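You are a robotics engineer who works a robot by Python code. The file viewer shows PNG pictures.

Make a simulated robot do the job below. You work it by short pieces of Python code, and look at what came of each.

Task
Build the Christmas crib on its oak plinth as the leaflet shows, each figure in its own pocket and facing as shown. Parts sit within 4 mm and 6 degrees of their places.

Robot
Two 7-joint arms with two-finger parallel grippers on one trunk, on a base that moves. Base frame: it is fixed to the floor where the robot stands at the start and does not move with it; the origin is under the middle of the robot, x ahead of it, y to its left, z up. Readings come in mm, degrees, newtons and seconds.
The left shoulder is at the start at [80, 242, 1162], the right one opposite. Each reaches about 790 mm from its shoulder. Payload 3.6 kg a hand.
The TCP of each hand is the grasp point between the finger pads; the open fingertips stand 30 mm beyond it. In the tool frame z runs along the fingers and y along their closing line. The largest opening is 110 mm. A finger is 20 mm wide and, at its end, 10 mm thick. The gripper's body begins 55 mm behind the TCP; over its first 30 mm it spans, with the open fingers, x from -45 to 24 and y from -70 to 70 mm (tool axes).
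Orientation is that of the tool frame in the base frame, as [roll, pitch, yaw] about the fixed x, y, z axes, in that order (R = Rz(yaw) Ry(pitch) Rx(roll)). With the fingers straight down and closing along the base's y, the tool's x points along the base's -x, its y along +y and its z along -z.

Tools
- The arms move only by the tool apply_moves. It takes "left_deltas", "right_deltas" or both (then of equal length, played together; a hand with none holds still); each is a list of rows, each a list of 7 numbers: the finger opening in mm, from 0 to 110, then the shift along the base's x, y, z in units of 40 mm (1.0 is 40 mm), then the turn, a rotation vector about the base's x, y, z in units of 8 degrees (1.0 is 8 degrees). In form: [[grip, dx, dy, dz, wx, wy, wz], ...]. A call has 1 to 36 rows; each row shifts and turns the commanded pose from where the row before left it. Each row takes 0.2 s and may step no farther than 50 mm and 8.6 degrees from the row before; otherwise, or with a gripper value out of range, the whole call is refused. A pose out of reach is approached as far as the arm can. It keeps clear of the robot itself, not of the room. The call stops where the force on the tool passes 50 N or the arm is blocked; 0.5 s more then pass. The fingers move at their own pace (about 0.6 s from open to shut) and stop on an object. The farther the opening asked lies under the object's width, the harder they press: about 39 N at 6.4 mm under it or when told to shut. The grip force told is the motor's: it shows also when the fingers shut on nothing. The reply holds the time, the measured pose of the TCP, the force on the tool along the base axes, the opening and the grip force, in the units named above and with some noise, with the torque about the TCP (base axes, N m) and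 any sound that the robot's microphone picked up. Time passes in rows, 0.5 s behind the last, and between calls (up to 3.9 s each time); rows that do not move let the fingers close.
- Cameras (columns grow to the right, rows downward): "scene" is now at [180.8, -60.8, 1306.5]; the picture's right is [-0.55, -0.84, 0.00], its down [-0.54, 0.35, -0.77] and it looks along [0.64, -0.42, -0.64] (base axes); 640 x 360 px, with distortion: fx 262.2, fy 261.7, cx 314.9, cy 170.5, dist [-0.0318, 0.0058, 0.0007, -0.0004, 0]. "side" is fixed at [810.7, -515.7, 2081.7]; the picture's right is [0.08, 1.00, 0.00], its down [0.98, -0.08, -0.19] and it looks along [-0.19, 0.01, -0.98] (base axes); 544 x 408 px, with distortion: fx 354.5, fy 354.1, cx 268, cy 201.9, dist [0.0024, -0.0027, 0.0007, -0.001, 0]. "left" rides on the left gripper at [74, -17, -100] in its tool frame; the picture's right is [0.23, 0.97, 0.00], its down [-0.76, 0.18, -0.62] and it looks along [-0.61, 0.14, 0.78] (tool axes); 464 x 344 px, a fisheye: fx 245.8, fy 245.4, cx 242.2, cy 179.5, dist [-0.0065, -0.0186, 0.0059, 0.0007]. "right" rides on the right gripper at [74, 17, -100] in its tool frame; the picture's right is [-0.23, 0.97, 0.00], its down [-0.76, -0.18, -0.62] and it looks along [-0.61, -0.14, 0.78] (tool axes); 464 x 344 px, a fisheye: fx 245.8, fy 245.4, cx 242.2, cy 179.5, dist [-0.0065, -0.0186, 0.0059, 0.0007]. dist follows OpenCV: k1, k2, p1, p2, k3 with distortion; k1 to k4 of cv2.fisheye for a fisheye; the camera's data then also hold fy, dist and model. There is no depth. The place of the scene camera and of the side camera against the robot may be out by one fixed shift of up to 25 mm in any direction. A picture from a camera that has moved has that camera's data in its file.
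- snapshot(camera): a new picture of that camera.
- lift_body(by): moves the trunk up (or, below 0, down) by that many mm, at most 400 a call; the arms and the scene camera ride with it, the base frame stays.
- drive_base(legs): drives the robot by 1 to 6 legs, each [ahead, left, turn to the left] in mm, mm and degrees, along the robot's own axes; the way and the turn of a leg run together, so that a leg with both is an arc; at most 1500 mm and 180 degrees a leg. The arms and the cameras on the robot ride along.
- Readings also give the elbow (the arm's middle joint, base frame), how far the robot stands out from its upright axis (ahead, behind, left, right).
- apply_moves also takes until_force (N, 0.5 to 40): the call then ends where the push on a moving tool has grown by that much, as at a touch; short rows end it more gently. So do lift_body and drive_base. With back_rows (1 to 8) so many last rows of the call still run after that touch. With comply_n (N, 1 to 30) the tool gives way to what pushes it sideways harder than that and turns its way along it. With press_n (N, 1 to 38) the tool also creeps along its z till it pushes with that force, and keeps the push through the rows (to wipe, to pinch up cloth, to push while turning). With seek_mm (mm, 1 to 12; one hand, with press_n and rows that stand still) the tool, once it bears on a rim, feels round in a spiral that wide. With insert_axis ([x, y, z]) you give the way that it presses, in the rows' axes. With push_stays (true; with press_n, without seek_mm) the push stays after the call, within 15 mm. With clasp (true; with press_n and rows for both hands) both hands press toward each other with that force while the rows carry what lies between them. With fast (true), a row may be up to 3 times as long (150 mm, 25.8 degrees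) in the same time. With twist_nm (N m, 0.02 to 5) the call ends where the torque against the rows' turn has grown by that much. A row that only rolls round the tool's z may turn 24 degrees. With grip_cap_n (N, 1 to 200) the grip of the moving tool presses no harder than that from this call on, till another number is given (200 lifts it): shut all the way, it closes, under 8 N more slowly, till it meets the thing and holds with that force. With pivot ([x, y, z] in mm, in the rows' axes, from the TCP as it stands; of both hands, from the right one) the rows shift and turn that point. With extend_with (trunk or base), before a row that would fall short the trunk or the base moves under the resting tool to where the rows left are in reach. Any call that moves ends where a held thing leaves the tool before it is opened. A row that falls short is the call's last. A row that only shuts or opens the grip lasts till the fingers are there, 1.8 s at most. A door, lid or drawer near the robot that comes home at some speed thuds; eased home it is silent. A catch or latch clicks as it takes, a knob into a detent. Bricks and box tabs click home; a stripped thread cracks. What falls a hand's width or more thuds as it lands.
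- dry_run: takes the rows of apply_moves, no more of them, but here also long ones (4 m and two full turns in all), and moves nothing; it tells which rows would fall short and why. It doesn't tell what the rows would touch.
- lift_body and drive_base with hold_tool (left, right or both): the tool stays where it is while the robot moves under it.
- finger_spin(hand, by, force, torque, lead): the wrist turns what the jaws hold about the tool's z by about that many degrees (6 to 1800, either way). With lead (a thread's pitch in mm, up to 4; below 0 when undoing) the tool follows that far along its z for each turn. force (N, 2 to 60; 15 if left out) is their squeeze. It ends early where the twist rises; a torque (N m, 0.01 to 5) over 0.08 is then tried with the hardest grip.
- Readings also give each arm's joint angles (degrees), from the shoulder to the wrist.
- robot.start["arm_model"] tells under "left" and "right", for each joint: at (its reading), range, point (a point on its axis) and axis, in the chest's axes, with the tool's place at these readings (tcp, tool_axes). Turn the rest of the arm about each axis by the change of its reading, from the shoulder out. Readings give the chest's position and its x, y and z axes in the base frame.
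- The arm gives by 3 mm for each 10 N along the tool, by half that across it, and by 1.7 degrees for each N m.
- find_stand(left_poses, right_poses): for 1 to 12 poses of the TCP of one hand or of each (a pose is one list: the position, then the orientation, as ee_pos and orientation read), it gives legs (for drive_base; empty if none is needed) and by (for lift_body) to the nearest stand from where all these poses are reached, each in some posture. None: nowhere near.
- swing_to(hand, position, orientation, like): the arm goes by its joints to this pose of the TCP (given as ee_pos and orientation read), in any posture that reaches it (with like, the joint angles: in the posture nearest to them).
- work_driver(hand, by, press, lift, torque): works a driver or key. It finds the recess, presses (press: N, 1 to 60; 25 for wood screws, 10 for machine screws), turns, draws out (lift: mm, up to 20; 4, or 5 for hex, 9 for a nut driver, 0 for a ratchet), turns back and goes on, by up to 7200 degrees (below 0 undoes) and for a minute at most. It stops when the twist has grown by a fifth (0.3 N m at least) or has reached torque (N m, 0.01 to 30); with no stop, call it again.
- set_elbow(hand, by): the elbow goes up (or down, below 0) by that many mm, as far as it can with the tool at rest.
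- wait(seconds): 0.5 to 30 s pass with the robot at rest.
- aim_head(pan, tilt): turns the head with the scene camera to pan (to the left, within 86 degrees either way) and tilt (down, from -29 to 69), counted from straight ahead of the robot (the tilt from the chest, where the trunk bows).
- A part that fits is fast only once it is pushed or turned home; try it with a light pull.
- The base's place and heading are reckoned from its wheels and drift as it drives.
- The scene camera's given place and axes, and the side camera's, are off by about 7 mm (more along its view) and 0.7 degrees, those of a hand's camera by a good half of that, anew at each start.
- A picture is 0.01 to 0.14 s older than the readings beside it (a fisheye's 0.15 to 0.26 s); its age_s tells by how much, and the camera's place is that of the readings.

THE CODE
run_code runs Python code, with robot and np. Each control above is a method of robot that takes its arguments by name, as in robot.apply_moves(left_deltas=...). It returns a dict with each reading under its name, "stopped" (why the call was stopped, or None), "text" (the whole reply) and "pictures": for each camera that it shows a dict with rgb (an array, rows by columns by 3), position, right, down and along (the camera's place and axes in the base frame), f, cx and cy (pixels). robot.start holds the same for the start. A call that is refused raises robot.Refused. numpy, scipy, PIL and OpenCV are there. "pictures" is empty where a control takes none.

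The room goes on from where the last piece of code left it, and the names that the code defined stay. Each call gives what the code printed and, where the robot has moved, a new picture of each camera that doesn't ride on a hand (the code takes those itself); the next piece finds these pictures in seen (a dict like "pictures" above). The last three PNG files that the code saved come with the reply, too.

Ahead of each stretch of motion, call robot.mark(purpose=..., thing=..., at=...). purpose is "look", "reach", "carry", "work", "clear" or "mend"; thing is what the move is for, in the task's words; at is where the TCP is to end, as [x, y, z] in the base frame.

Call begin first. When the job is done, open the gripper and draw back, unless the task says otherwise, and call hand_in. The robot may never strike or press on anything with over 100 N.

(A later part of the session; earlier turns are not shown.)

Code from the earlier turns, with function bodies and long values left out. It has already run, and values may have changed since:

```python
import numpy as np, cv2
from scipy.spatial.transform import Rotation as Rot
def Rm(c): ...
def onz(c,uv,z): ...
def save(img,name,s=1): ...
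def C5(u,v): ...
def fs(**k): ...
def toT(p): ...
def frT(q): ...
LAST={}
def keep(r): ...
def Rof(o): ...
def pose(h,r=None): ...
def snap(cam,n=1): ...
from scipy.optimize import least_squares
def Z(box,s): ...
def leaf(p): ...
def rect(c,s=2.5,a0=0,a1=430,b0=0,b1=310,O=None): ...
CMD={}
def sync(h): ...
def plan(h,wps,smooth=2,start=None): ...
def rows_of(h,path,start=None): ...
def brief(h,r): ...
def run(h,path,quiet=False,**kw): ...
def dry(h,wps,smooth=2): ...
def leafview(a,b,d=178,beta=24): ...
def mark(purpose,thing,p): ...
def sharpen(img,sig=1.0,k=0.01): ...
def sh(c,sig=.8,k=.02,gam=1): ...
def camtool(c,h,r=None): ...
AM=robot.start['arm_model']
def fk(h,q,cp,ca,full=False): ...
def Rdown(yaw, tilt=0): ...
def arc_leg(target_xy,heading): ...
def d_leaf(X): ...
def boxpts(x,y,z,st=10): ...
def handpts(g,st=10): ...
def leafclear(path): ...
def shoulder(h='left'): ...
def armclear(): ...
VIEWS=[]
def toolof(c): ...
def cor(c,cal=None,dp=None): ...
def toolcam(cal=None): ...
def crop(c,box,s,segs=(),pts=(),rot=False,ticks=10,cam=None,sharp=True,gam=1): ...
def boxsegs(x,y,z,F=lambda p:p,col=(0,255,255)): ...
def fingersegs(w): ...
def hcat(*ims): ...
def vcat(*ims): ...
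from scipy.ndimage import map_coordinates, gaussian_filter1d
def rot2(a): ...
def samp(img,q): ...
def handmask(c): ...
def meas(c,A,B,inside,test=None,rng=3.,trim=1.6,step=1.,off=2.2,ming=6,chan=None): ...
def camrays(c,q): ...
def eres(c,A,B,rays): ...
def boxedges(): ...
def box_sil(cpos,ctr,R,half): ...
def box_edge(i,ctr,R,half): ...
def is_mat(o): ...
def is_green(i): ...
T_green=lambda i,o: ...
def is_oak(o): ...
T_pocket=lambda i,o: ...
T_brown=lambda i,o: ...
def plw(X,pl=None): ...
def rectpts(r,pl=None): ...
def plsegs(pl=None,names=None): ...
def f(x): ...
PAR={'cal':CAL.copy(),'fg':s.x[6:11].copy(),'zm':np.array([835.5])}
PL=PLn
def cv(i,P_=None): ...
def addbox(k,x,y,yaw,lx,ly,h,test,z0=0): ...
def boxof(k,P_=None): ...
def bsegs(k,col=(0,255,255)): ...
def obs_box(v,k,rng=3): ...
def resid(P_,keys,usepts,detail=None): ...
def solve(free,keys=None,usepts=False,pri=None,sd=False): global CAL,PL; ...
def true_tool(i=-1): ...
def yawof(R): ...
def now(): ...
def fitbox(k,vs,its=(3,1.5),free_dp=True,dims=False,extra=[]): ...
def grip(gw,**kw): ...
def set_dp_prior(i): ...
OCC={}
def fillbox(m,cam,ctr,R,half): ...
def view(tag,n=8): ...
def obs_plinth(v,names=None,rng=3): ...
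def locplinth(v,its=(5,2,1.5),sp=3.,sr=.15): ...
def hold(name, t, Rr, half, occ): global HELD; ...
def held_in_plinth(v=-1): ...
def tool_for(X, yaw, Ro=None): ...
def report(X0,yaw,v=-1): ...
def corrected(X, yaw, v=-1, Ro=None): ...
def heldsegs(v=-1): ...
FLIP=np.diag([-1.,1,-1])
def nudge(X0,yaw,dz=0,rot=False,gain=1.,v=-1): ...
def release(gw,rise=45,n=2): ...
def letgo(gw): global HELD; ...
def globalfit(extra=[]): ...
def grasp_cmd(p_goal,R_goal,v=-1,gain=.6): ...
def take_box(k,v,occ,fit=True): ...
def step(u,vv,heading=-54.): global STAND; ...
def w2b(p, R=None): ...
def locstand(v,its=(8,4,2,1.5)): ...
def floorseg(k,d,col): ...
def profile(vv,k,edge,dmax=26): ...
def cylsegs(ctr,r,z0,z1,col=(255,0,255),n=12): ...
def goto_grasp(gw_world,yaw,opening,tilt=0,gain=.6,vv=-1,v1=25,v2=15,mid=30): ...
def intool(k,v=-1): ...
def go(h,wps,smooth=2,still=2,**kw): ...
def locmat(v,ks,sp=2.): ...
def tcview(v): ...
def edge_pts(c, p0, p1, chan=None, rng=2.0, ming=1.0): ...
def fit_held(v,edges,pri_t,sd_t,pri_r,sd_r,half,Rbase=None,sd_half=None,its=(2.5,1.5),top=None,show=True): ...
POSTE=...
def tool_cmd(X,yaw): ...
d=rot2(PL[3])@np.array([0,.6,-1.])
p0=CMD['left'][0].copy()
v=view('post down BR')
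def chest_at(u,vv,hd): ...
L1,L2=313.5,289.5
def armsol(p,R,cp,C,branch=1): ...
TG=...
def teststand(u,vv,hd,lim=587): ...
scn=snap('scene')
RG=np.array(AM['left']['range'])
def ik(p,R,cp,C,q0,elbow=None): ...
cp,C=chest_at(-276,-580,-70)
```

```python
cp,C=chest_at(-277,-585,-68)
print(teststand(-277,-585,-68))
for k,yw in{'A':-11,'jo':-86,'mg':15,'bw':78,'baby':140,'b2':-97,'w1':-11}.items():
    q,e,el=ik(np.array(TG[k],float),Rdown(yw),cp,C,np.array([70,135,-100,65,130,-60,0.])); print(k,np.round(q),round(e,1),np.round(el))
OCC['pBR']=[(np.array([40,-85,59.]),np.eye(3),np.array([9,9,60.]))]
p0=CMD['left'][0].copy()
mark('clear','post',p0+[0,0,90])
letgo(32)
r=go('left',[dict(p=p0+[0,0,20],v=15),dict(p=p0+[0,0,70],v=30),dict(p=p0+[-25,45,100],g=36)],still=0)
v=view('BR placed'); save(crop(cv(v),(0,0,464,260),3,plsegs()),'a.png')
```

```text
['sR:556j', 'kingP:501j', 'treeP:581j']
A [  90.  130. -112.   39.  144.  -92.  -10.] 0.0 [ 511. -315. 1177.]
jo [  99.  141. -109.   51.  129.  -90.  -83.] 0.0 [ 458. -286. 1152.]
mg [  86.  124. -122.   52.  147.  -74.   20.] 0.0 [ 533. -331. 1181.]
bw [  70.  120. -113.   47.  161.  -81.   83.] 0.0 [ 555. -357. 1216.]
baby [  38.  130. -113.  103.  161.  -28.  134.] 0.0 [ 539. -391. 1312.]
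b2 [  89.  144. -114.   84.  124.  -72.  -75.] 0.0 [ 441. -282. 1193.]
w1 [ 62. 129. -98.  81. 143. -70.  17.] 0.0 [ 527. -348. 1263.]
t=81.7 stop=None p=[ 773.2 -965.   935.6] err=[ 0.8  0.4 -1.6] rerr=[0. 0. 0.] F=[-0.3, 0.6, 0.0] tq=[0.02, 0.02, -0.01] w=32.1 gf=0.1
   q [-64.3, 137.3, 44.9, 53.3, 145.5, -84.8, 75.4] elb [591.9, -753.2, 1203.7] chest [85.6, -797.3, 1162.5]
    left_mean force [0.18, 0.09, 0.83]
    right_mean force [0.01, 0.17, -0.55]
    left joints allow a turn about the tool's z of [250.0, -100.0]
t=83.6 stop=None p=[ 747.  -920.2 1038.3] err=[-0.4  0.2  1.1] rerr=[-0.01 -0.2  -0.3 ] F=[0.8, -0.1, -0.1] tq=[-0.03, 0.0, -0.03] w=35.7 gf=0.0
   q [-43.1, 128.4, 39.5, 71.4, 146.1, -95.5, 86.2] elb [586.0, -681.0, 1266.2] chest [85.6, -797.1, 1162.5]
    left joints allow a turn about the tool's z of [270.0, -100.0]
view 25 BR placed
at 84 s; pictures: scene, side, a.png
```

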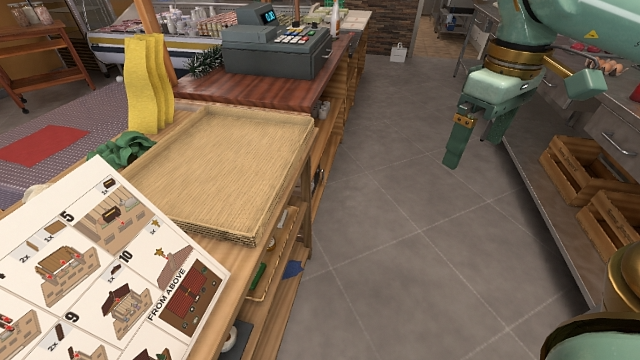

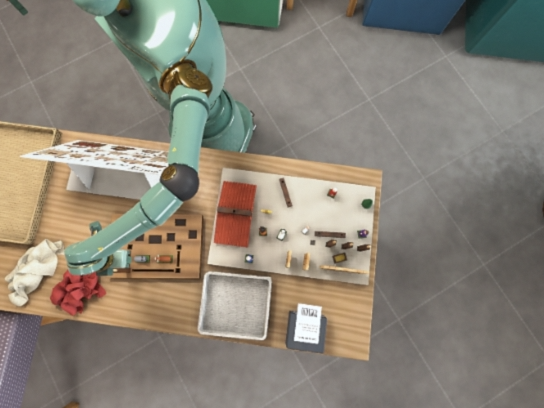

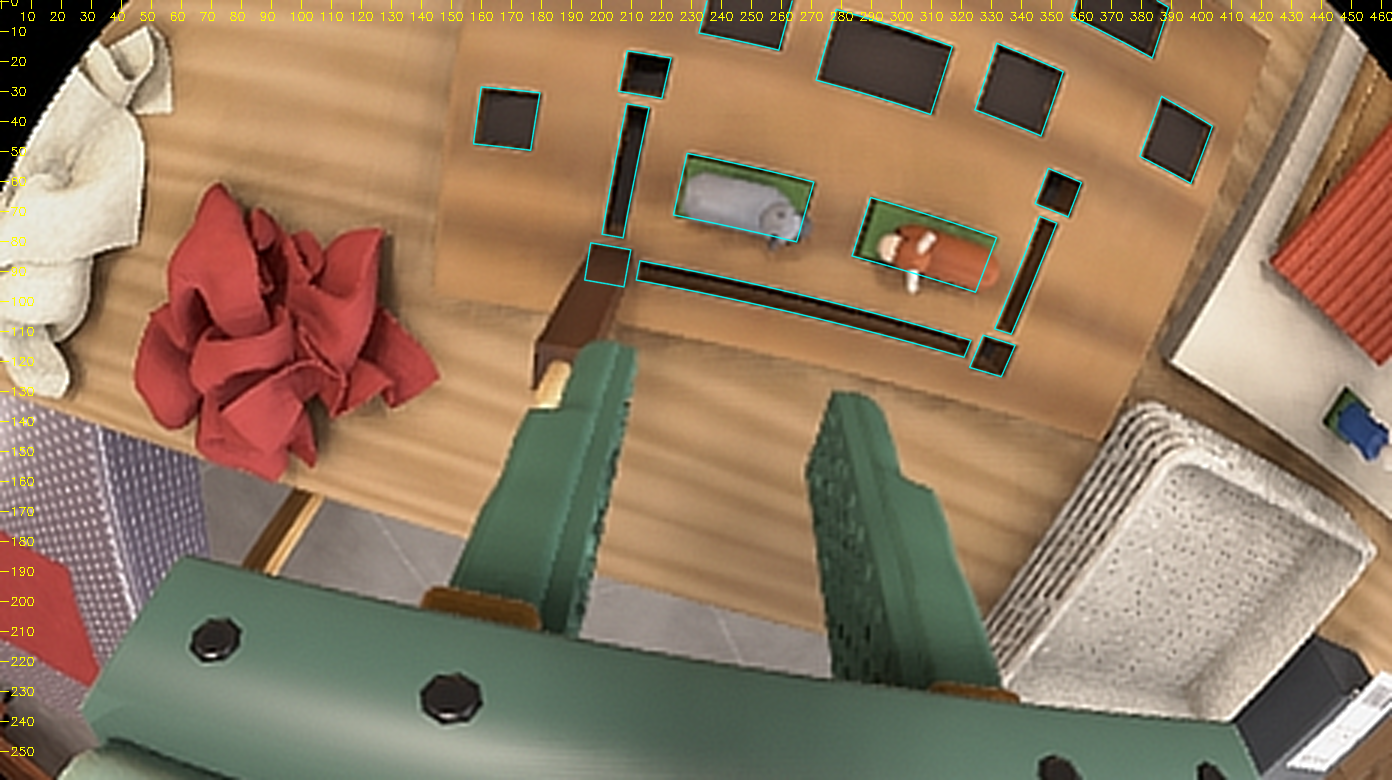

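```python
mark('reach','post',[731,-272,935])
step(-278,-583,-69)
v=view('after step'); locstand(v,its=(8,5,2,1.5))
save(crop(cv(v),(0,0,464,260),2,plsegs()),'a.png')
cp=np.array(LAST['chest position']); C=np.array(LAST['chest axes']).T
for k,p in TG.items():
    D,sw=armsol(w2b(np.array(p,float)),Rdown(0),cp,C); print(k,round(D),None if sw is None else (sw.min().round(),sw.max().round()) if len(sw) else 'j',end='; ')
def hover_path(g,yaw,opening,via,h=85,tilt=0):
    gb,Rg=w2b(g,Rdown(yaw,tilt)); return via+[dict(p=gb+[0,0,h],R=Rg,g=opening,v=30)],gb,Rg
b=PAR['b_postC']; W,gb,Rg=hover_path(np.r_[b[:2],934],-11.4,36,[dict(p=[720,-700,1045]),dict(p=[720,-360,1035],R=Rdown(-11))],h=75)
print(leafclear(plan('left',W))); dry('left',W+[dict(p=gb)])
```

```text
None [85.7, -592.7, -69.4] [-276.65 -588.34] shoulder [ 340.36 -583.37 1158.83] tcp [714.2, -938.2, 1037.1] [179.7, 0.2, 160.9] w 35.7
view 26 after step
  stand offset [-0.57 -0.63 -0.16] 831
A 589 (np.float64(-16.0), np.float64(128.0)); B 543 (np.float64(-8.0), np.float64(128.0)); C 501 (np.float64(-4.0), np.float64(128.0)); FL 424 (np.float64(12.0), np.float64(76.0)); BL 497 (np.float64(16.0), np.float64(88.0)); FR 520 (np.float64(36.0), np.float64(56.0)); w1 497 (np.float64(-4.0), np.float64(128.0)); w2 465 (np.float64(-4.0), np.float64(128.0)); bw 577 (np.float64(-12.0), np.float64(128.0)); sL 460 (np.float64(12.0), np.float64(84.0)); sR 550 (np.float64(44.0), np.float64(56.0)); sB 527 (np.float64(28.0), np.float64(80.0)); mg 568 (np.float64(8.0), np.float64(128.0)); mgP 452 (np.float64(32.0), np.float64(68.0)); baby 421 (np.float64(24.0), np.float64(128.0)); jo 571 (np.float64(0.0), np.float64(128.0)); joP 477 (np.float64(32.0), np.float64(60.0)); ma 432 (np.float64(4.0), np.float64(128.0)); maP 414 (np.float64(20.0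), np.float64(76.0)); b1 281 (np.float64(68.0), np.float64(128.0)); b2 489 (np.float64(16.0), np.float64(128.0)); bR 549 (np.float64(32.0), np.float64(56.0)); roof 266 (np.float64(0.0), np.float64(88.0)); roofP 503 (np.float64(4.0), np.float64(64.0)); star 290 (np.float64(20.0), np.float64(128.0)); shp 350 (np.float64(0.0), np.float64(128.0)); king 407 (np.float64(84.0), np.float64(128.0)); kingP 494 (np.float64(40.0), np.float64(44.0)); tree 533 (np.float64(68.0), np.float64(128.0)); treeP 575 j; sheepP 357 (np.float64(16.0), np.float64(76.0)); 110.4147866116591
22 rows every row is in reach
at 85 s; pictures: scene, side, a.png
```

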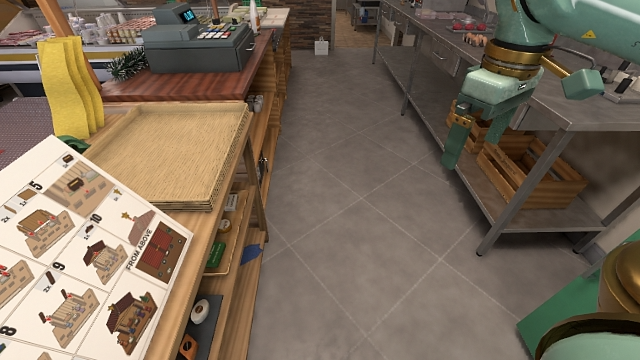

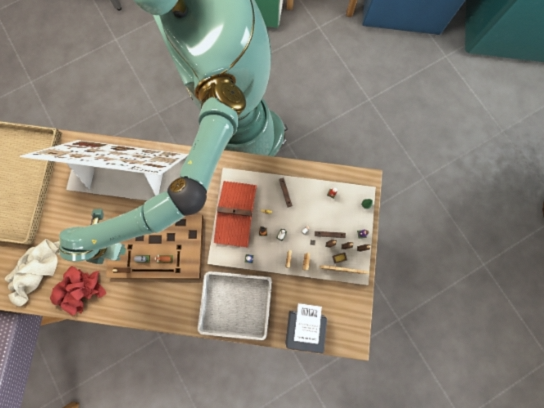

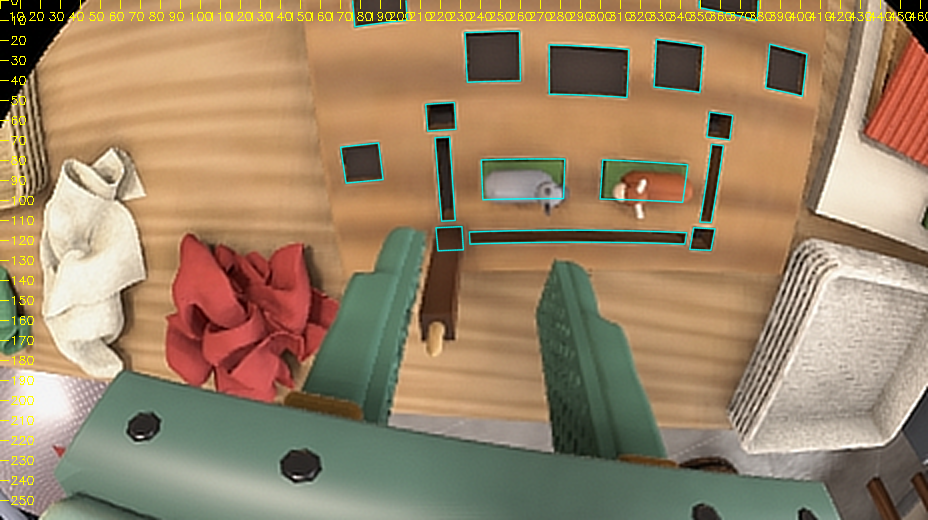

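```python
for k in 'ABC': PAR['b_post'+k][2:]=[-11.4,16,16,106]; 
r=go('left',W+[dict(p=gb+[0,0,30],v=28),dict(p=gb,v=15)])
v=view('at post C'); locmat(v,['beam2','sheep','shepherd','joseph','mary','postB','postA'])
fitbox('postC',[v]); intool('postC'); save(crop(cv(v),(150,40,340,230),5,bsegs('postC')+bsegs('beam2')),'a.png')
```

```text
t=90.6 stop=None p=[ 731.2 -271.7  934.1] err=[0.46 0.06 0.1 ] rerr=[-0.2   0.04  0.04] F=[-0.9, -0.4, 0.2] tq=[-0.01, 0.0, -0.01] w=35.7 gf=0.1
   q [-47.4, 35.7, 100.0, 78.9, 114.2, -145.0, 41.4] elb [459.3, -318.9, 1033.8] chest [106.6, -648.1, 1161.1]
    left_mean force [0.42, 0.24, -0.5]
    right_mean force [-0.12, -0.31, -0.18]
    left joints allow a turn about the tool's z of [220.0, -140.0]
view 27 at post C
  locmat 27 [311, 65, 26, 36, 30, 158, 208] [-0.23 -0.43  0.29 -0.05 -0.43 -0.13] sd [0.15 0.11 0.11]
postC [ 731.11 -272.34  -10.43   16.     16.01  106.  ] [115] {(27, 'b_postC'): [(1, 12, -0.17, 0.33), (2, 17, 0.09, 0.08), (4, 71, -0.13, 0.24), (8, 15, 0.61, 0.27)]}
  underside in tool [ 1.12  1.11 98.23] rot [0.17 0.47 1.07] tcp [ 731.24 -273.2   934.76]
at 91 s; pictures: scene, side, a.png
```

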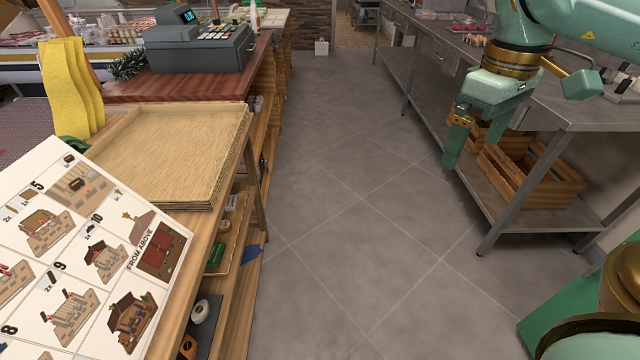

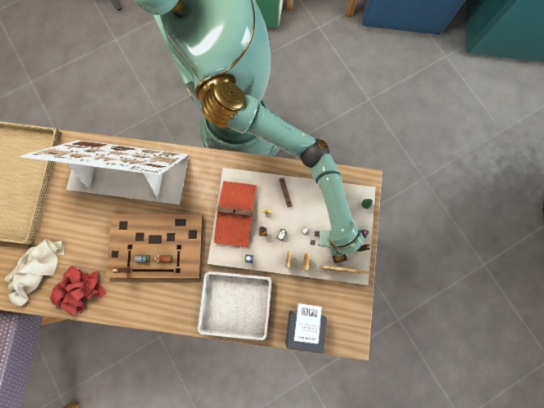

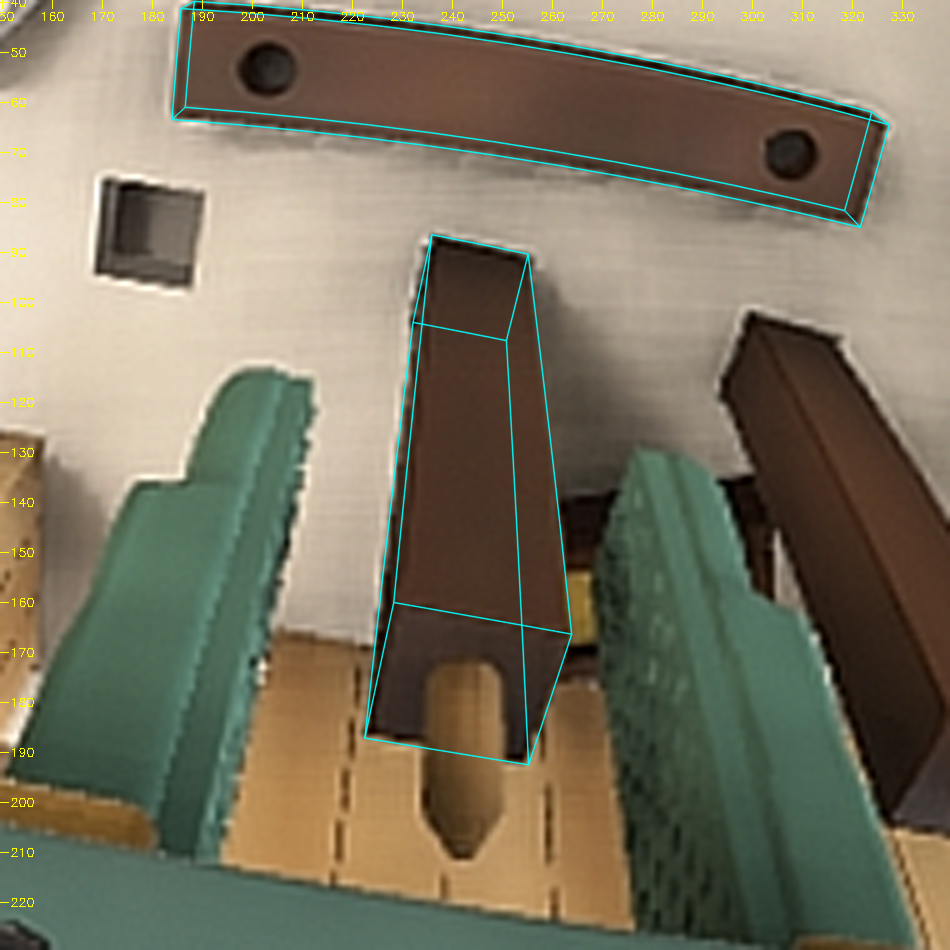

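```python
def simulate(path,q0,start,cp,Ca,wts=None,lam=5.,klim=0.,sub=4):
    q=np.array(q0,float); out=[]; Wi=np.ones(7) if wts is None else 1/np.array(wts,float)
    t,Rt=fk('left',q,cp,Ca); dp_=t-start[0]; dR=Rt@start[1].T
    pp,RR=start[0],start[1]
    for p2,R2,_ in path:
        rv=Rot.from_matrix(R2@RR.T).as_rotvec()
        for s_ in np.arange(1,sub+1)/sub:
            pt=pp+(p2-pp)*s_+dp_; Rg=dR@Rot.from_rotvec(rv*s_).as_matrix()@RR
            for it in range(3):
                t,Rt,pts,ax=fk('left',q,cp,Ca,True)
                J=np.vstack([np.cross(ax,t-pts).T,ax.T*300]); e=np.r_[pt-t,Rot.from_matrix(Rg@Rt.T).as_rotvec()*300]
                w=Wi.copy()
                for _ in range(3):
                    dq=np.degrees(w*(J.T@np.linalg.solve((J*w)@J.T+lam**2*np.eye(6),e)))
                    hit=((q+dq<RG[:,0]+2)&(dq<0))|((q+dq>RG[:,1]-2)&(dq>0))
                    if not (hit&(w>1e-5)).any(): break
                    w[hit]=1e-6
                q=q+dq
        pp,RR=p2,R2; t,Rt,pts,ax=fk('left',q,cp,Ca,True); out.append((q.copy(),pts[[1,3,5]].copy(),np.linalg.norm(t-p2-dp_)))
    return out
cp=np.array(LAST['chest position']); Ca=LAST['chest axes']
st0=VIEWS[26]['cmd']; path=plan('left',W+[dict(p=gb+[0,0,30],v=28),dict(p=gb,v=15)],start=st0)
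o=simulate(path,VIEWS[26]['q'],st0,cp,Ca); print(np.round(o[-1][0]),o[-1][1][1],'observed',LAST['left_joint angles'])
# earlier moves at the first stand
cpA=np.array([103.2,-656.4,1162.]); CaA=[[0.5745,-0.8006,-0.1706],[0.8125,0.5829,0.0004],[0.0991,-0.1388,0.9853]]
def test(i,j,Wp):
    st0=VIEWS[i]['cmd']; o=simulate(plan('left',Wp,start=st0),VIEWS[i]['q'],st0,cpA,CaA); print(i,j,np.round(o[-1][0]),'observed',VIEWS[j]['q'])
test(0,1,[dict(p=[700,-700,1065],R=Rdown(-50)),dict(p=[695,-640,1050],R=Rdown(-75))])
test(1,2,[dict(p=[690,-450,1035],R=Rdown(-115)),dict(p=[680,-370,1025],R=Rdown(-140))])
test(2,3,[dict(p=[600,-318,975],R=Rdown(-162)),dict(p=[590,-314.5,940])])
p6,R6,_=VIEWS[6]['cmd']
test(5,6,[dict(p=VIEWS[5]['cmd'][0]+[0,0,70],v=25),dict(p=[625,-420,990],R=Rdown(-145)),dict(p=[p6[0]-15,p6[1]+70,990],R=R6),dict(p=p6+[0,0,50]),dict(p=p6,v=15)])
p9=VIEWS[9]['cmd'][0]; p10,R10,_=VIEWS[10]['cmd']
test(9,10,[dict(p=p9+[0,0,60],v=25),dict(p=[725,-740,995],R=Rdown(-85)),dict(p=[640,-350,1000],R=Rdown(-30)),dict(p=p10+[0,0,35],R=R10),dict(p=p10)])
```

```text
[ -38.   37.  104.   79.  117. -162.   50.] [ 474.5  -339.03 1009.47] observed [-47.4, 35.7, 100.0, 78.9, 114.2, -145.0, 41.4]
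0 1 [ 123.   88.  -99.  107.  142. -130.   45.] observed [121.3, 88.2, -96.7, 106.8, 142.4, -131.0, 46.1]
1 2 [ 127.  126.  -87.  107.  153. -162.  -36.] observed [110.2, 127.0, -82.6, 106.1, 139.7, -136.5, -55.7]
2 3 [  39.  143.  -95.  119.  138.  -39. -145.] observed [54.5, 144.5, -95.8, 119.1, 126.4, -52.9, -130.1]
5 6 [-59. 145.  24.  65. 154. -65. -18.] observed [-62.6, 138.5, 38.1, 65.9, 141.8, -71.9, -10.0]
9 10 [ 65. 141. -97. 105. 130. -66.   5.] observed [64.1, 140.6, -97.0, 105.2, 130.0, -65.0, 3.3]
at 91 s; pictures: none, as the robot has not moved
```

```python
def predict(Wp,smooth=2,show=False):
    path=plan('left',Wp,smooth); o=simulate(path,LAST['left_joint angles'],CMD['left'],np.array(LAST['chest position']),LAST['chest axes'])
    t=np.linspace(0,1,15)[:,None]; cl=[];lo=[]
    for q,(S,E,Wr),e in o:
        X=np.vstack([S+(E-S)*t,E+(Wr-E)*t]); cl.append(d_leaf(X).min()); 
        lo.append(E[2])
        if show: print(np.round(q),np.round(E),round(e,1),round(cl[-1]))
    print(f'  predict: arm-leaflet {min(cl):.0f} hand-leaflet {leafclear(path):.0f} lowest elbow {min(lo):.0f} miss {max(x[2] for x in o):.1f} end q',np.round(o[-1][0]),np.round(o[-1][1][1]))
    return o
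def close_centered(dy,cap,gw=0):
    p,R,g=CMD['left']; p2=p+R[:,1]*dy
    return run('left',[(p2,R,g-4),(p2,R,gw),(p2,R,gw)] if abs(dy)>.5 else [(p,R,gw)],grip_cap_n=cap)
r=close_centered(.9,200)
v=view('post C gripped'); locmat(v,['beam2','sheep','shepherd','joseph','mary','postB','postA'])
ZF=true_tool(v)[0][2]-(PAR['zm'][0]-12); print('foot z in tool',ZF, '(post D check)',true_tool(18)[0][2]-(PAR['zm'][0]-12))
save(hcat(crop(cv(18),(205,70,285,220),6,gam=.6),crop(cv(v),(205,70,285,220),6,gam=.6)),'a.png')
hold('post',[-.3,-.3,ZF],FLIP,[7.8,7.8,59],[([0,0,60],[9,9,62])])
pt,Rt=tool_cmd([-40,-85,6],0); p0=CMD['left'][0].copy()
W=[dict(p=p0+[0,0,15],v=12),dict(p=p0+[0,0,60],v=30),dict(p=p0+[-5,-15,135],v=35),dict(p=[695,-450,1075],R=Rt),dict(p=[pt[0]-5,pt[1]+130,1050]),dict(p=pt+[0,0,70]),dict(p=pt,v=20)]
o=predict(W,show=True); dry('left',W+[dict(p=pt-[0,0,25])])
```

```text
t=91.6 stop=None p=[ 730.8 -270.4  935.1] err=[-0.12  0.48  1.1 ] rerr=[-0.1   0.02  0.04] F=[0.5, -0.4, -0.2] tq=[0.01, 0.02, -0.01] w=14.9 gf=39.4
   q [-47.3, 35.8, 100.1, 78.6, 113.9, -145.0, 41.1] elb [461.2, -320.7, 1032.5] chest [106.6, -648.1, 1161.1]
    left_mean force [-0.05, -0.36, 0.38]
    right_mean force [-0.1, 0.45, -0.15]
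    left joints allow a turn about the tool's z of [220.0, -140.0]
view 28 post C gripped
  locmat 28 [311, 65, 28, 36, 28, 185, 210] [-0.37 -0.92 -0.09  0.01 -0.44 -0.1 ] sd [0.15 0.11 0.11]
foot z in tool 110.11352481067001 (post D check) 109.08067420753264
[ -48.   36.  100.   79.  115. -145.   41.] [ 460. -317. 1036.] 0.0 266
[ -50.   36.  101.   79.  117. -146.   43.] [ 460. -313. 1046.] 0.0 266
[ -55.   37.  103.   79.  122. -146.   45.] [ 460. -306. 1065.] 0.0 266
[ -62.   37.  105.   79.  129. -147.   48.] [ 459. -298. 1092.] 0.0 266
[ -64.   39.  110.   80.  139. -158.   59.] [ 465. -298. 1104.] 0.0 266
[ -64.   39.  112.   84.  144. -162.   66.] [ 463. -297. 1105.] 10.9 266
[ -64.   39.  111.   90.  146. -162.   73.] [ 463. -297. 1105.] 17.8 266
[ -64.   40.  109.   96.  146. -162.   82.] [ 470. -299. 1105.] 26.8 266
[ -64.   41.  107.  102.  147. -161.   90.] [ 477. -303. 1105.] 34.8 266
[ -64.   44.  104.  107.  147. -161.  100.] [ 488. -309. 1106.] 40.0 266
[ -63.   47.  102.  112.  148. -160.  108.] [ 504. -318. 1108.] 41.8 266
[ -63.   51.  100.  115.  148. -160.  115.] [ 525. -331. 1112.] 40.9 266
[ -63.   57.   98.  116.  149. -159.  122.] [ 547. -348. 1118.] 38.9 266
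[ -64.   61.  100.  116.  161. -156.  130.] [ 565. -365. 1127.] 0.0 266
[ -61.   67.   96.  116.  157. -152.  132.] [ 587. -389. 1131.] 0.0 266
[ -59.   73.   92.  114.  154. -147.  133.] [ 606. -417. 1137.] 0.0 265
[ -58.   80.   88.  112.  149. -142.  133.] [ 623. -446. 1147.] 0.0 252
[ -58.   86.   85.  108.  145. -136.  131.] [ 635. -477. 1159.] 0.0 239
[ -59.   93.   83.  104.  142. -130.  130.] [ 645. -510. 1171.] 0.0 229
[ -61.  100.   82.   99.  139. -126.  128.] [ 650. -545. 1181.] 0.0 221
[ -63.  107.   82.   92.  137. -122.  126.] [ 651. -581. 1189.] 0.0 214
[ -64.  114.   80.   84.  136. -118.  122.] [ 648. -619. 1196.] 0.0 200
[ -64.  120.   77.   76.  135. -113.  118.] [ 641. -654. 1203.] 0.0 184
[ -64.  124.   73.   72.  135. -109.  115.] [ 635. -673. 1206.] 0.0 174
[ -64.  125.   69.   72.  134. -104.  112.] [ 634. -676. 1204.] 0.0 172
[-64. 125.  65.  72. 133. -99. 110.] [ 634. -677. 1203.] 0.0 171
[-64. 126.  62.  72. 132. -95. 108.] [ 633. -679. 1202.] 0.0 169
[-64. 126.  61.  72. 132. -93. 107.] [ 633. -680. 1202.] 0.0 169
  predict: arm-leaflet 169 hand-leaflet 96 lowest elbow 1036 miss 41.8 end q [-64. 126.  61.  72. 132. -93. 107.] [ 633. -680. 1202.]
29 rows left hand would fall short: row 7 (row 7: joint 1, 6 at its end (1 is at the shoulder); short by 32.0 mm and 1.0 degrees; another posture of the arm reaches the last pose; with extend_with the robot looks for a place from which the rows are in reach)
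at 92 s; pictures: scene, side, a.png
```

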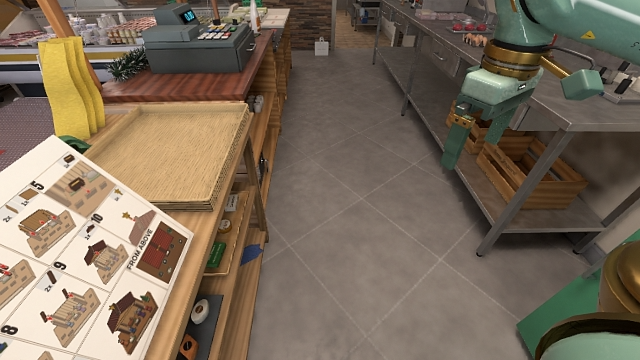

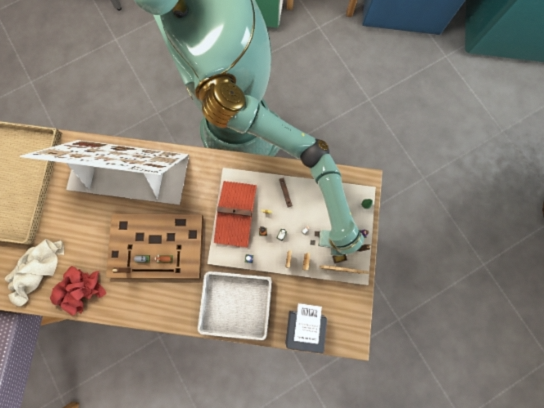

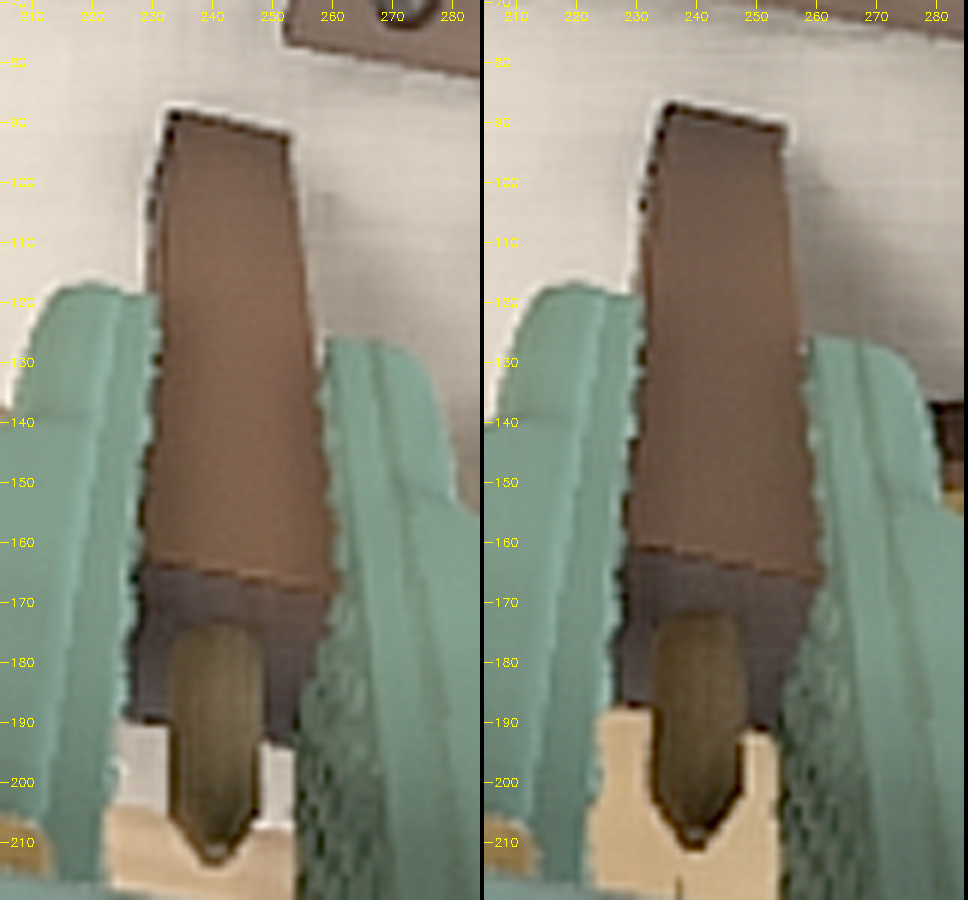

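```python
W=[dict(p=p0+[0,0,15],v=12),dict(p=p0+[0,0,55],v=30),dict(p=[724,-325,1022],v=35),dict(p=[720,-480,1035],R=Rt),dict(p=[715,-700,1035]),dict(p=[pt[0]+3,pt[1]+60,1010]),dict(p=pt+[0,0,35]),dict(p=pt,v=18)]
o=predict(W,show=True); dry('left',W+[dict(p=pt-[0,0,25])])
```

```text
[ -48.   36.  100.   79.  115. -145.   41.] [ 460. -317. 1036.] 0.0 266
[ -50.   36.  101.   79.  117. -146.   43.] [ 460. -313. 1046.] 0.0 266
[ -55.   37.  102.   79.  122. -146.   45.] [ 459. -306. 1064.] 0.0 266
[ -61.   37.  103.   82.  128. -146.   49.] [ 457. -298. 1086.] 0.0 266
[ -63.   37.  104.   87.  135. -148.   58.] [ 456. -295. 1097.] 0.0 266
[ -63.   38.  104.   93.  141. -153.   70.] [ 461. -297. 1098.] 0.0 266
[ -64.   39.  103.   99.  144. -152.   79.] [ 468. -300. 1101.] 0.0 266
[ -64.   42.  102.  103.  146. -152.   88.] [ 481. -305. 1103.] 0.0 266
[ -64.   45.  100.  107.  148. -151.   97.] [ 497. -314. 1106.] 0.0 266
[ -64.   49.   99.  109.  148. -149.  103.] [ 515. -324. 1111.] 0.0 266
[ -64.   54.   97.  111.  147. -147.  108.] [ 535. -338. 1116.] 0.0 266
[ -64.   59.   95.  112.  146. -143.  112.] [ 556. -356. 1122.] 0.0 266
[ -64.   64.   93.  112.  144. -140.  116.] [ 577. -377. 1129.] 0.0 266
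[ -64.   70.   91.  111.  143. -137.  118.] [ 597. -402. 1137.] 0.0 266
[ -64.   77.   89.  109.  141. -134.  120.] [ 614. -430. 1145.] 0.0 263
[ -64.   83.   87.  107.  138. -129.  121.] [ 629. -459. 1154.] 0.0 247
[ -64.   89.   84.  103.  136. -125.  122.] [ 640. -491. 1162.] 0.0 233
[ -64.   96.   82.   99.  134. -120.  121.] [ 648. -525. 1171.] 0.0 221
[ -64.  102.   79.   94.  133. -116.  120.] [ 652. -560. 1180.] 0.0 212
[ -64.  109.   76.   88.  132. -112.  119.] [ 651. -597. 1188.] 0.0 204
[ -64.  117.   73.   81.  132. -108.  116.] [ 646. -636. 1196.] 0.0 192
[ -64.  123.   69.   75.  132. -103.  112.] [ 638. -665. 1201.] 0.0 177
[-64. 125.  65.  72. 132. -98. 109.] [ 634. -677. 1202.] 0.0 171
[-64. 125.  62.  72. 132. -95. 108.] [ 634. -679. 1201.] 0.0 169
[-64. 126.  61.  72. 132. -94. 107.] [ 633. -680. 1201.] 0.0 169
  predict: arm-leaflet 169 hand-leaflet 103 lowest elbow 1036 miss 0.0 end q [-64. 126.  61.  72. 132. -94. 107.] [ 633. -680. 1201.]
26 rows every row is in reach
at 92 s; pictures: scene, side
```

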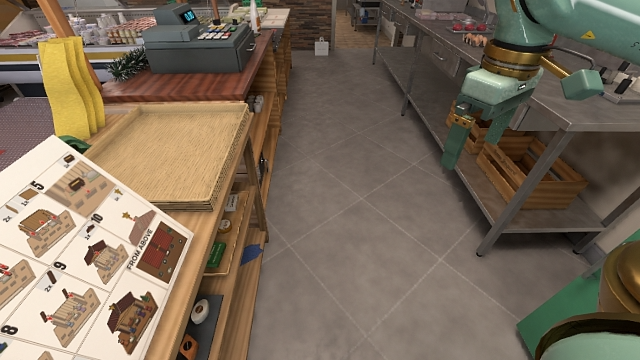

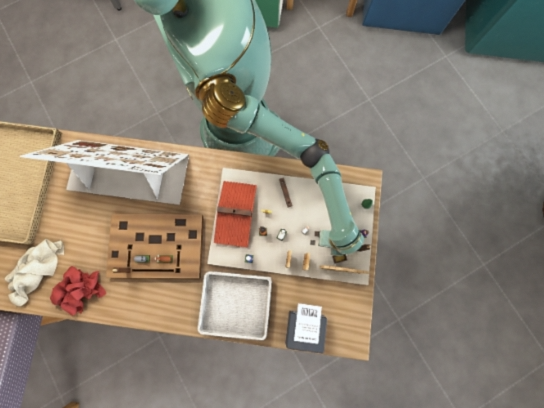

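```python
mark('carry','post',pt-[0,0,24])
r=go('left',W); print(armclear())
v=view('post over FR'); locplinth(v)
def fitpost(v):
    t,Rr,half=fit_held(v,POSTE,[-.3,-.2,ZF],[1.5,.6,.25],[0,0,0],[.4,.6,.3],[7.8,7.8,59],sd_half=[.08,.08,.15])
    hold('post',t,Rr,half,[([0,0,60],[9,9,62])])
fitpost(v); report([-40,-85],0)
save(hcat(crop(cv(v),(215,60,275,125),12,plsegs()+heldsegs(),gam=.6),crop(cv(v),(205,70,285,220),5,heldsegs(),gam=.6)),'a.png')
```

```text
t=97.1 stop=None p=[ 695.3 -961.7  960.8] err=[ 0.09 -0.1  -0.63] rerr=[-0.1   0.01  0.13] F=[-0.8, 0.8, -1.1] tq=[-0.03, 0.0, 0.0] w=14.9 gf=38.6
   q [-59.2, 127.9, 51.8, 71.9, 135.4, -88.5, 103.7] elb [627.8, -686.5, 1219.0] chest [107.3, -648.7, 1164.6]
    left_mean force [0.24, -0.19, -0.29]
    right_mean force [0.03, -0.05, 0.09]
    left joints allow a turn about the tool's z of [280.0, -90.0]
(np.float64(173.21463150944845), np.float64(181.91929092097664))
view 29 post over FR
  loc n=744 rms=0.12px dp-prior [ 0.96 -0.51 -0.6   0.    0.07 -0.15] sd [0.16 0.12 0.15 0.05 0.07 0.02]
  held t [  2.42  -0.11 110.06] rot [0.14 1.09 0.5 ] size [ 15.92  15.35 118.16] sd [0.15 0.12 0.26 0.24 0.14 0.55 0.08 0.1  0.18] res [(13, -0.06, 0.05), (25, 0.1, 0.16), (5, -0.06, 0.09), (27, 0.01, 0.15), (6, 1.44, 1.3), (4, -0.14, 0.71)]
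  part off by [-1.87 -0.79  4.95] rot [0.   1.15 0.43]
at 97 s; pictures: scene, side, a.png
```

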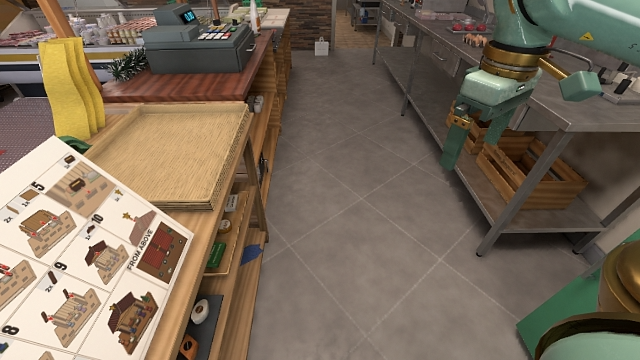

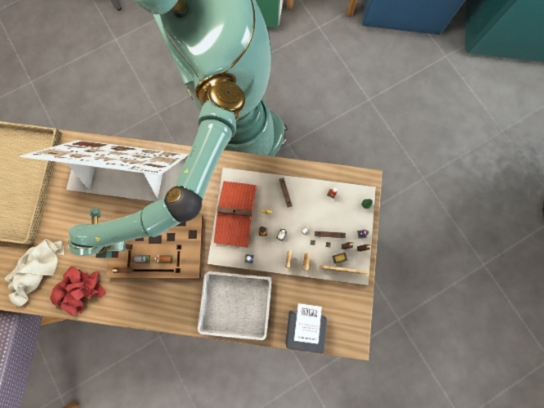

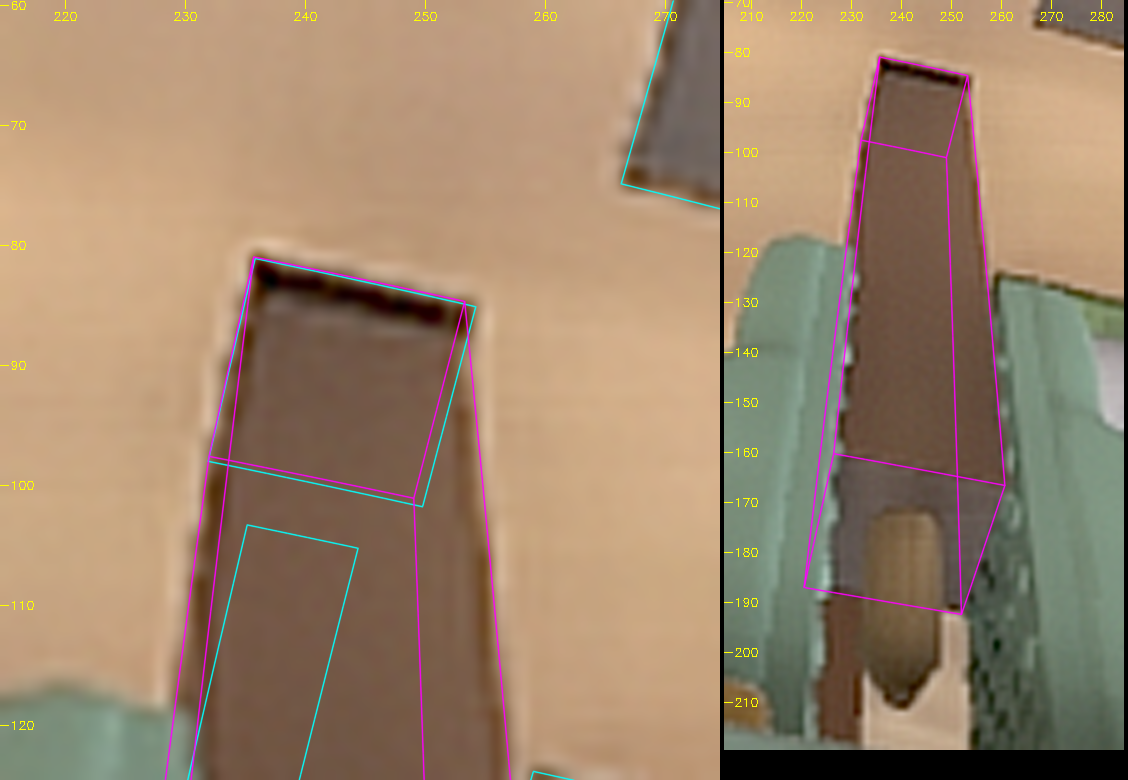

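```python
def edge_pts(c,p0,p1,chan=None,rng=2.,ming=1.):
    p0=np.array(p0,float);p1=np.array(p1,float);L=np.linalg.norm(p1-p0);d=(p1-p0)/L;n=np.array([-d[1],d[0]])
    q=p0+d*np.arange(0,L+.01,1.)[:,None]; s=np.arange(-rng-3,rng+3.01,.1)
    pr=np.mean([samp(c['rgb'],q[:,None]+n*s[None,:,None]+d*k) for k in(-1,0,1)],0)
    g=gaussian_filter1d(pr,5.,axis=1,order=1)*10
    gm=np.linalg.norm(g,axis=2) if chan is None else (g@np.array(chan[:3],float) if len(chan)==4 else np.abs(g@np.array(chan,float)))
    gm[:,np.abs(s)>rng]=0; i=gm.argmax(1); ok=(gm.max(1)>ming)&(np.abs(s[i])<rng-.15)
    return (q+n*s[i][:,None])[ok]
POSTE=[((-1,-1,0),(-1,1,0),.15,.85,[1,0,0,'+']),((-1,1,0),(-1,1,2),.1,.5,None),((1,-1,0),(1,-1,2),.06,.14,None),((-1,-1,2),(-1,1,2),.12,.88,[1,0,-1]),((1,-1,2),(1,1,2),.82,.94,None)]
def fitpost(v):
    t,Rr,half=fit_held(v,POSTE,[-.3,-.2,ZF],[1.5,.6,.25],[0,0,0],[.4,.6,.3],[7.8,7.8,59],sd_half=[.05,.08,.15])
    hold('post',t,Rr,half,[([0,0,60],[9,9,62])])
print('post D for comparison'); fit_held(22,POSTE,[-.3,-.2,109.05],[1.5,.6,.25],[0,0,0],[.4,.6,.3],[7.8,7.8,59],sd_half=[.05,.08,.15])
fitpost(v); report([-40,-85],0)
save(hcat(crop(cv(v),(215,60,275,125),12,plsegs()+heldsegs(),gam=.6),crop(cv(v),(205,70,285,220),5,heldsegs(),gam=.6)),'a.png')
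```

```text
post D for comparison
  held t [ -1.23  -0.13 109.04] rot [-0.19 -0.39 -0.18] size [ 15.6   15.67 117.99] sd [0.13 0.13 0.24 0.22 0.11 0.32 0.04 0.07 0.13] res [(13, 0.01, 0.06), (20, -0.01, 0.33), (5, 0.04, 0.1), (28, 0.08, 0.16), (4, 0.03, 0.15)]
  held t [ -0.15   0.27 110.14] rot [ 0.17 -0.09 -0.03] size [ 15.57  15.74 117.91] sd [0.13 0.13 0.24 0.24 0.11 0.27 0.04 0.08 0.14] res [(13, 0.04, 0.07), (23, -0.09, 0.16), (5, 0.1, 0.16), (27, 0.01, 0.14), (4, -0.01, 0.08)]
  part off by [ 0.7  -0.42  4.87] rot [ 0.03 -0.03 -0.1 ]
at 97 s; pictures: a.png
```

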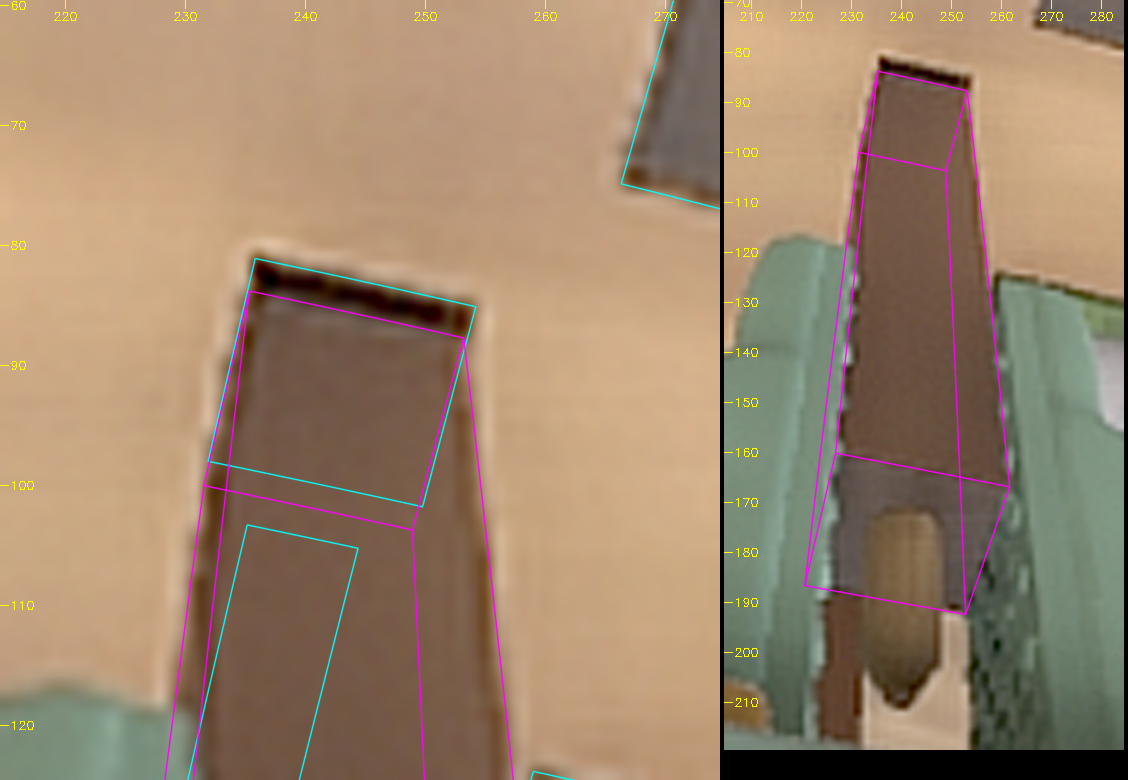

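```python
def meas_part(X0,yaw,tag):
    v=view(tag,6); locplinth(v,its=(3,1.5)); return report(X0,yaw,v)
def to_rim(X0,yaw,h=1.3):
    X,_=held_in_plinth(); w=nudge(X0,yaw,h-X[2],rot=True); w['v']=6
    go('left',[w],smooth=1); return meas_part(X0,yaw,'at rim')
def push_in(X0,yaw,depth,F=5,gain=1.):
    X,_=held_in_plinth(); w=nudge(X0,yaw,-min(.4,max(X[2]-.8,0)),gain=gain); p1=w['p']
    r=go('left',[dict(p=p1,v=1.5),dict(p=p1+[0,0,-X[2]-2.5],v=2),dict(p=p1+[0,0,-X[2]-depth-4],v=4)],smooth=0,until_force=F)
    return meas_part(X0,yaw,'down')
X,e=to_rim([-40,-85],0)
if np.abs(X[:2]-[-40,-85]).max()<.9: X,e=push_in([-40,-85],0,18)
save(crop(cv(len(VIEWS)-1),(215,60,275,125),12,plsegs()+heldsegs(),gam=.6),'a.png')
```

```text
t=98.0 stop=None p=[ 694.9 -959.7  957.6] err=[ 0.36  1.43 -0.26] rerr=[-0.1   0.01  0.03] F=[0.8, 0.1, 0.0] tq=[-0.01, -0.01, 0.01] w=14.9 gf=39.3
   q [-59.3, 127.7, 51.6, 72.4, 135.0, -87.9, 103.8] elb [628.4, -687.6, 1218.8] chest [107.4, -648.8, 1164.6]
    left_mean force [-0.37, 0.08, -0.5]
    right_mean force [0.11, -0.03, 0.25]
    left joints allow a turn about the tool's z of [280.0, -90.0]
view 30 at rim
  loc n=756 rms=0.12px dp-prior [ 0.3  -1.05  0.03 -0.07  0.08 -0.15] sd [0.16 0.12 0.15 0.05 0.07 0.02]
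  part off by [-0.36  0.53  2.09] rot [-0.01 -0.05 -0.07]
t=100.2 stop=stopped in row 8 (left hand): the force on the tool changed by as much as was asked; the commanded pose now lies on the row's line, as far along as the tool got p=[ 695.7 -960.6  938.5] err=[0.84 1.09 5.13] rerr=[ 0.2  -0.01 -0.17] F=[-0.5, 0.6, 1.2] tq=[0.11, 0.01, 0.01] w=14.9 gf=38.8
   q [-60.1, 129.3, 47.9, 71.4, 135.5, -83.2, 101.1] elb [624.2, -693.2, 1214.3] chest [107.1, -648.6, 1164.4]
    left joints allow a turn about the tool's z of [270.0, -90.0]
    stopped in row 8 (left hand) the force on the tool changed by as much as was asked; the commanded pose now lies on the row's line, as far along as the tool got
view 31 down
  loc n=797 rms=0.13px dp-prior [-0.3  -1.63 -0.21 -0.13  0.1  -0.07] sd [0.12 0.09 0.13 0.05 0.07 0.02]
  part off by [  0.28  -0.38 -17.59] rot [ 0.18 -0.01 -0.1 ]
at 100 s; pictures: scene, side, a.png
```

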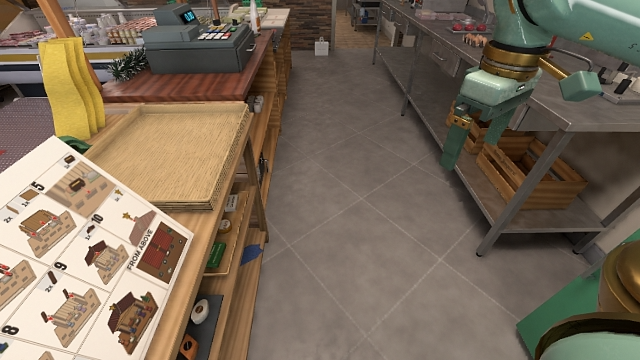

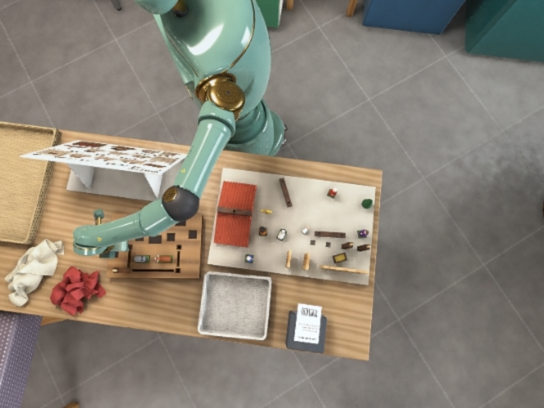

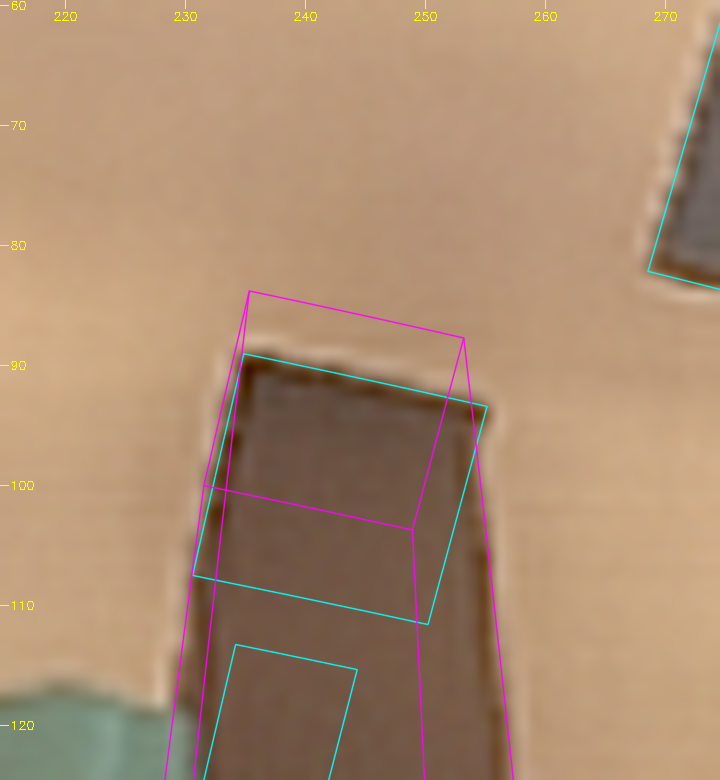

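```python
def post_occ(k,X,Y): OCC[k]=[(np.array([X,Y,59.]),np.eye(3),np.array([9,9,60.]))]
post_occ('pFR',-40,-85)
p0=CMD['left'][0].copy()
b=PAR['b_postB']; gb,Rg=w2b(np.r_[b[:2],934],Rdown(-11.4))
W=[dict(p=p0+[0,0,20],v=15),dict(p=p0+[0,0,72],v=30),dict(p=p0+[10,70,92],g=36),dict(p=[720,-600,1030]),dict(p=gb+[-8,-60,90],R=Rg),dict(p=gb+[0,0,72],v=30),dict(p=gb+[0,0,30],v=28),dict(p=gb,v=15)]
mark('clear','post',p0+[0,0,72]); letgo(32)
o=predict(W); dry('left',W)
print(np.round([x[1][1] for x in o[-6:]]))
```

```text
t=100.8 stop=None p=[ 695.2 -961.4  937.2] err=[-0.5 -0.8 -1.3] rerr=[0. 0. 0.] F=[-0.5, 0.5, 0.2] tq=[-0.03, 0.01, 0.02] w=32.0 gf=0.1
   q [-60.1, 129.3, 47.9, 71.3, 135.5, -83.2, 101.1] elb [624.2, -693.2, 1214.3] chest [107.3, -648.7, 1164.4]
    left_mean force [-0.14, 0.31, 0.09]
    right_mean force [0.3, -0.17, -0.39]
    left joints allow a turn about the tool's z of [270.0, -90.0]
  predict: arm-leaflet 169 hand-leaflet 107 lowest elbow 1022 miss 0.0 end q [ -33.   45.  116.   63.   95. -158.   29.] [ 510. -357. 1022.]
28 rows every row is in reach
[[ 488. -316. 1082.]
 [ 498. -327. 1067.]
 [ 504. -339. 1046.]
 [ 508. -350. 1031.]
 [ 510. -355. 1024.]
 [ 510. -357. 1022.]]
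at 101 s; pictures: scene, side
```

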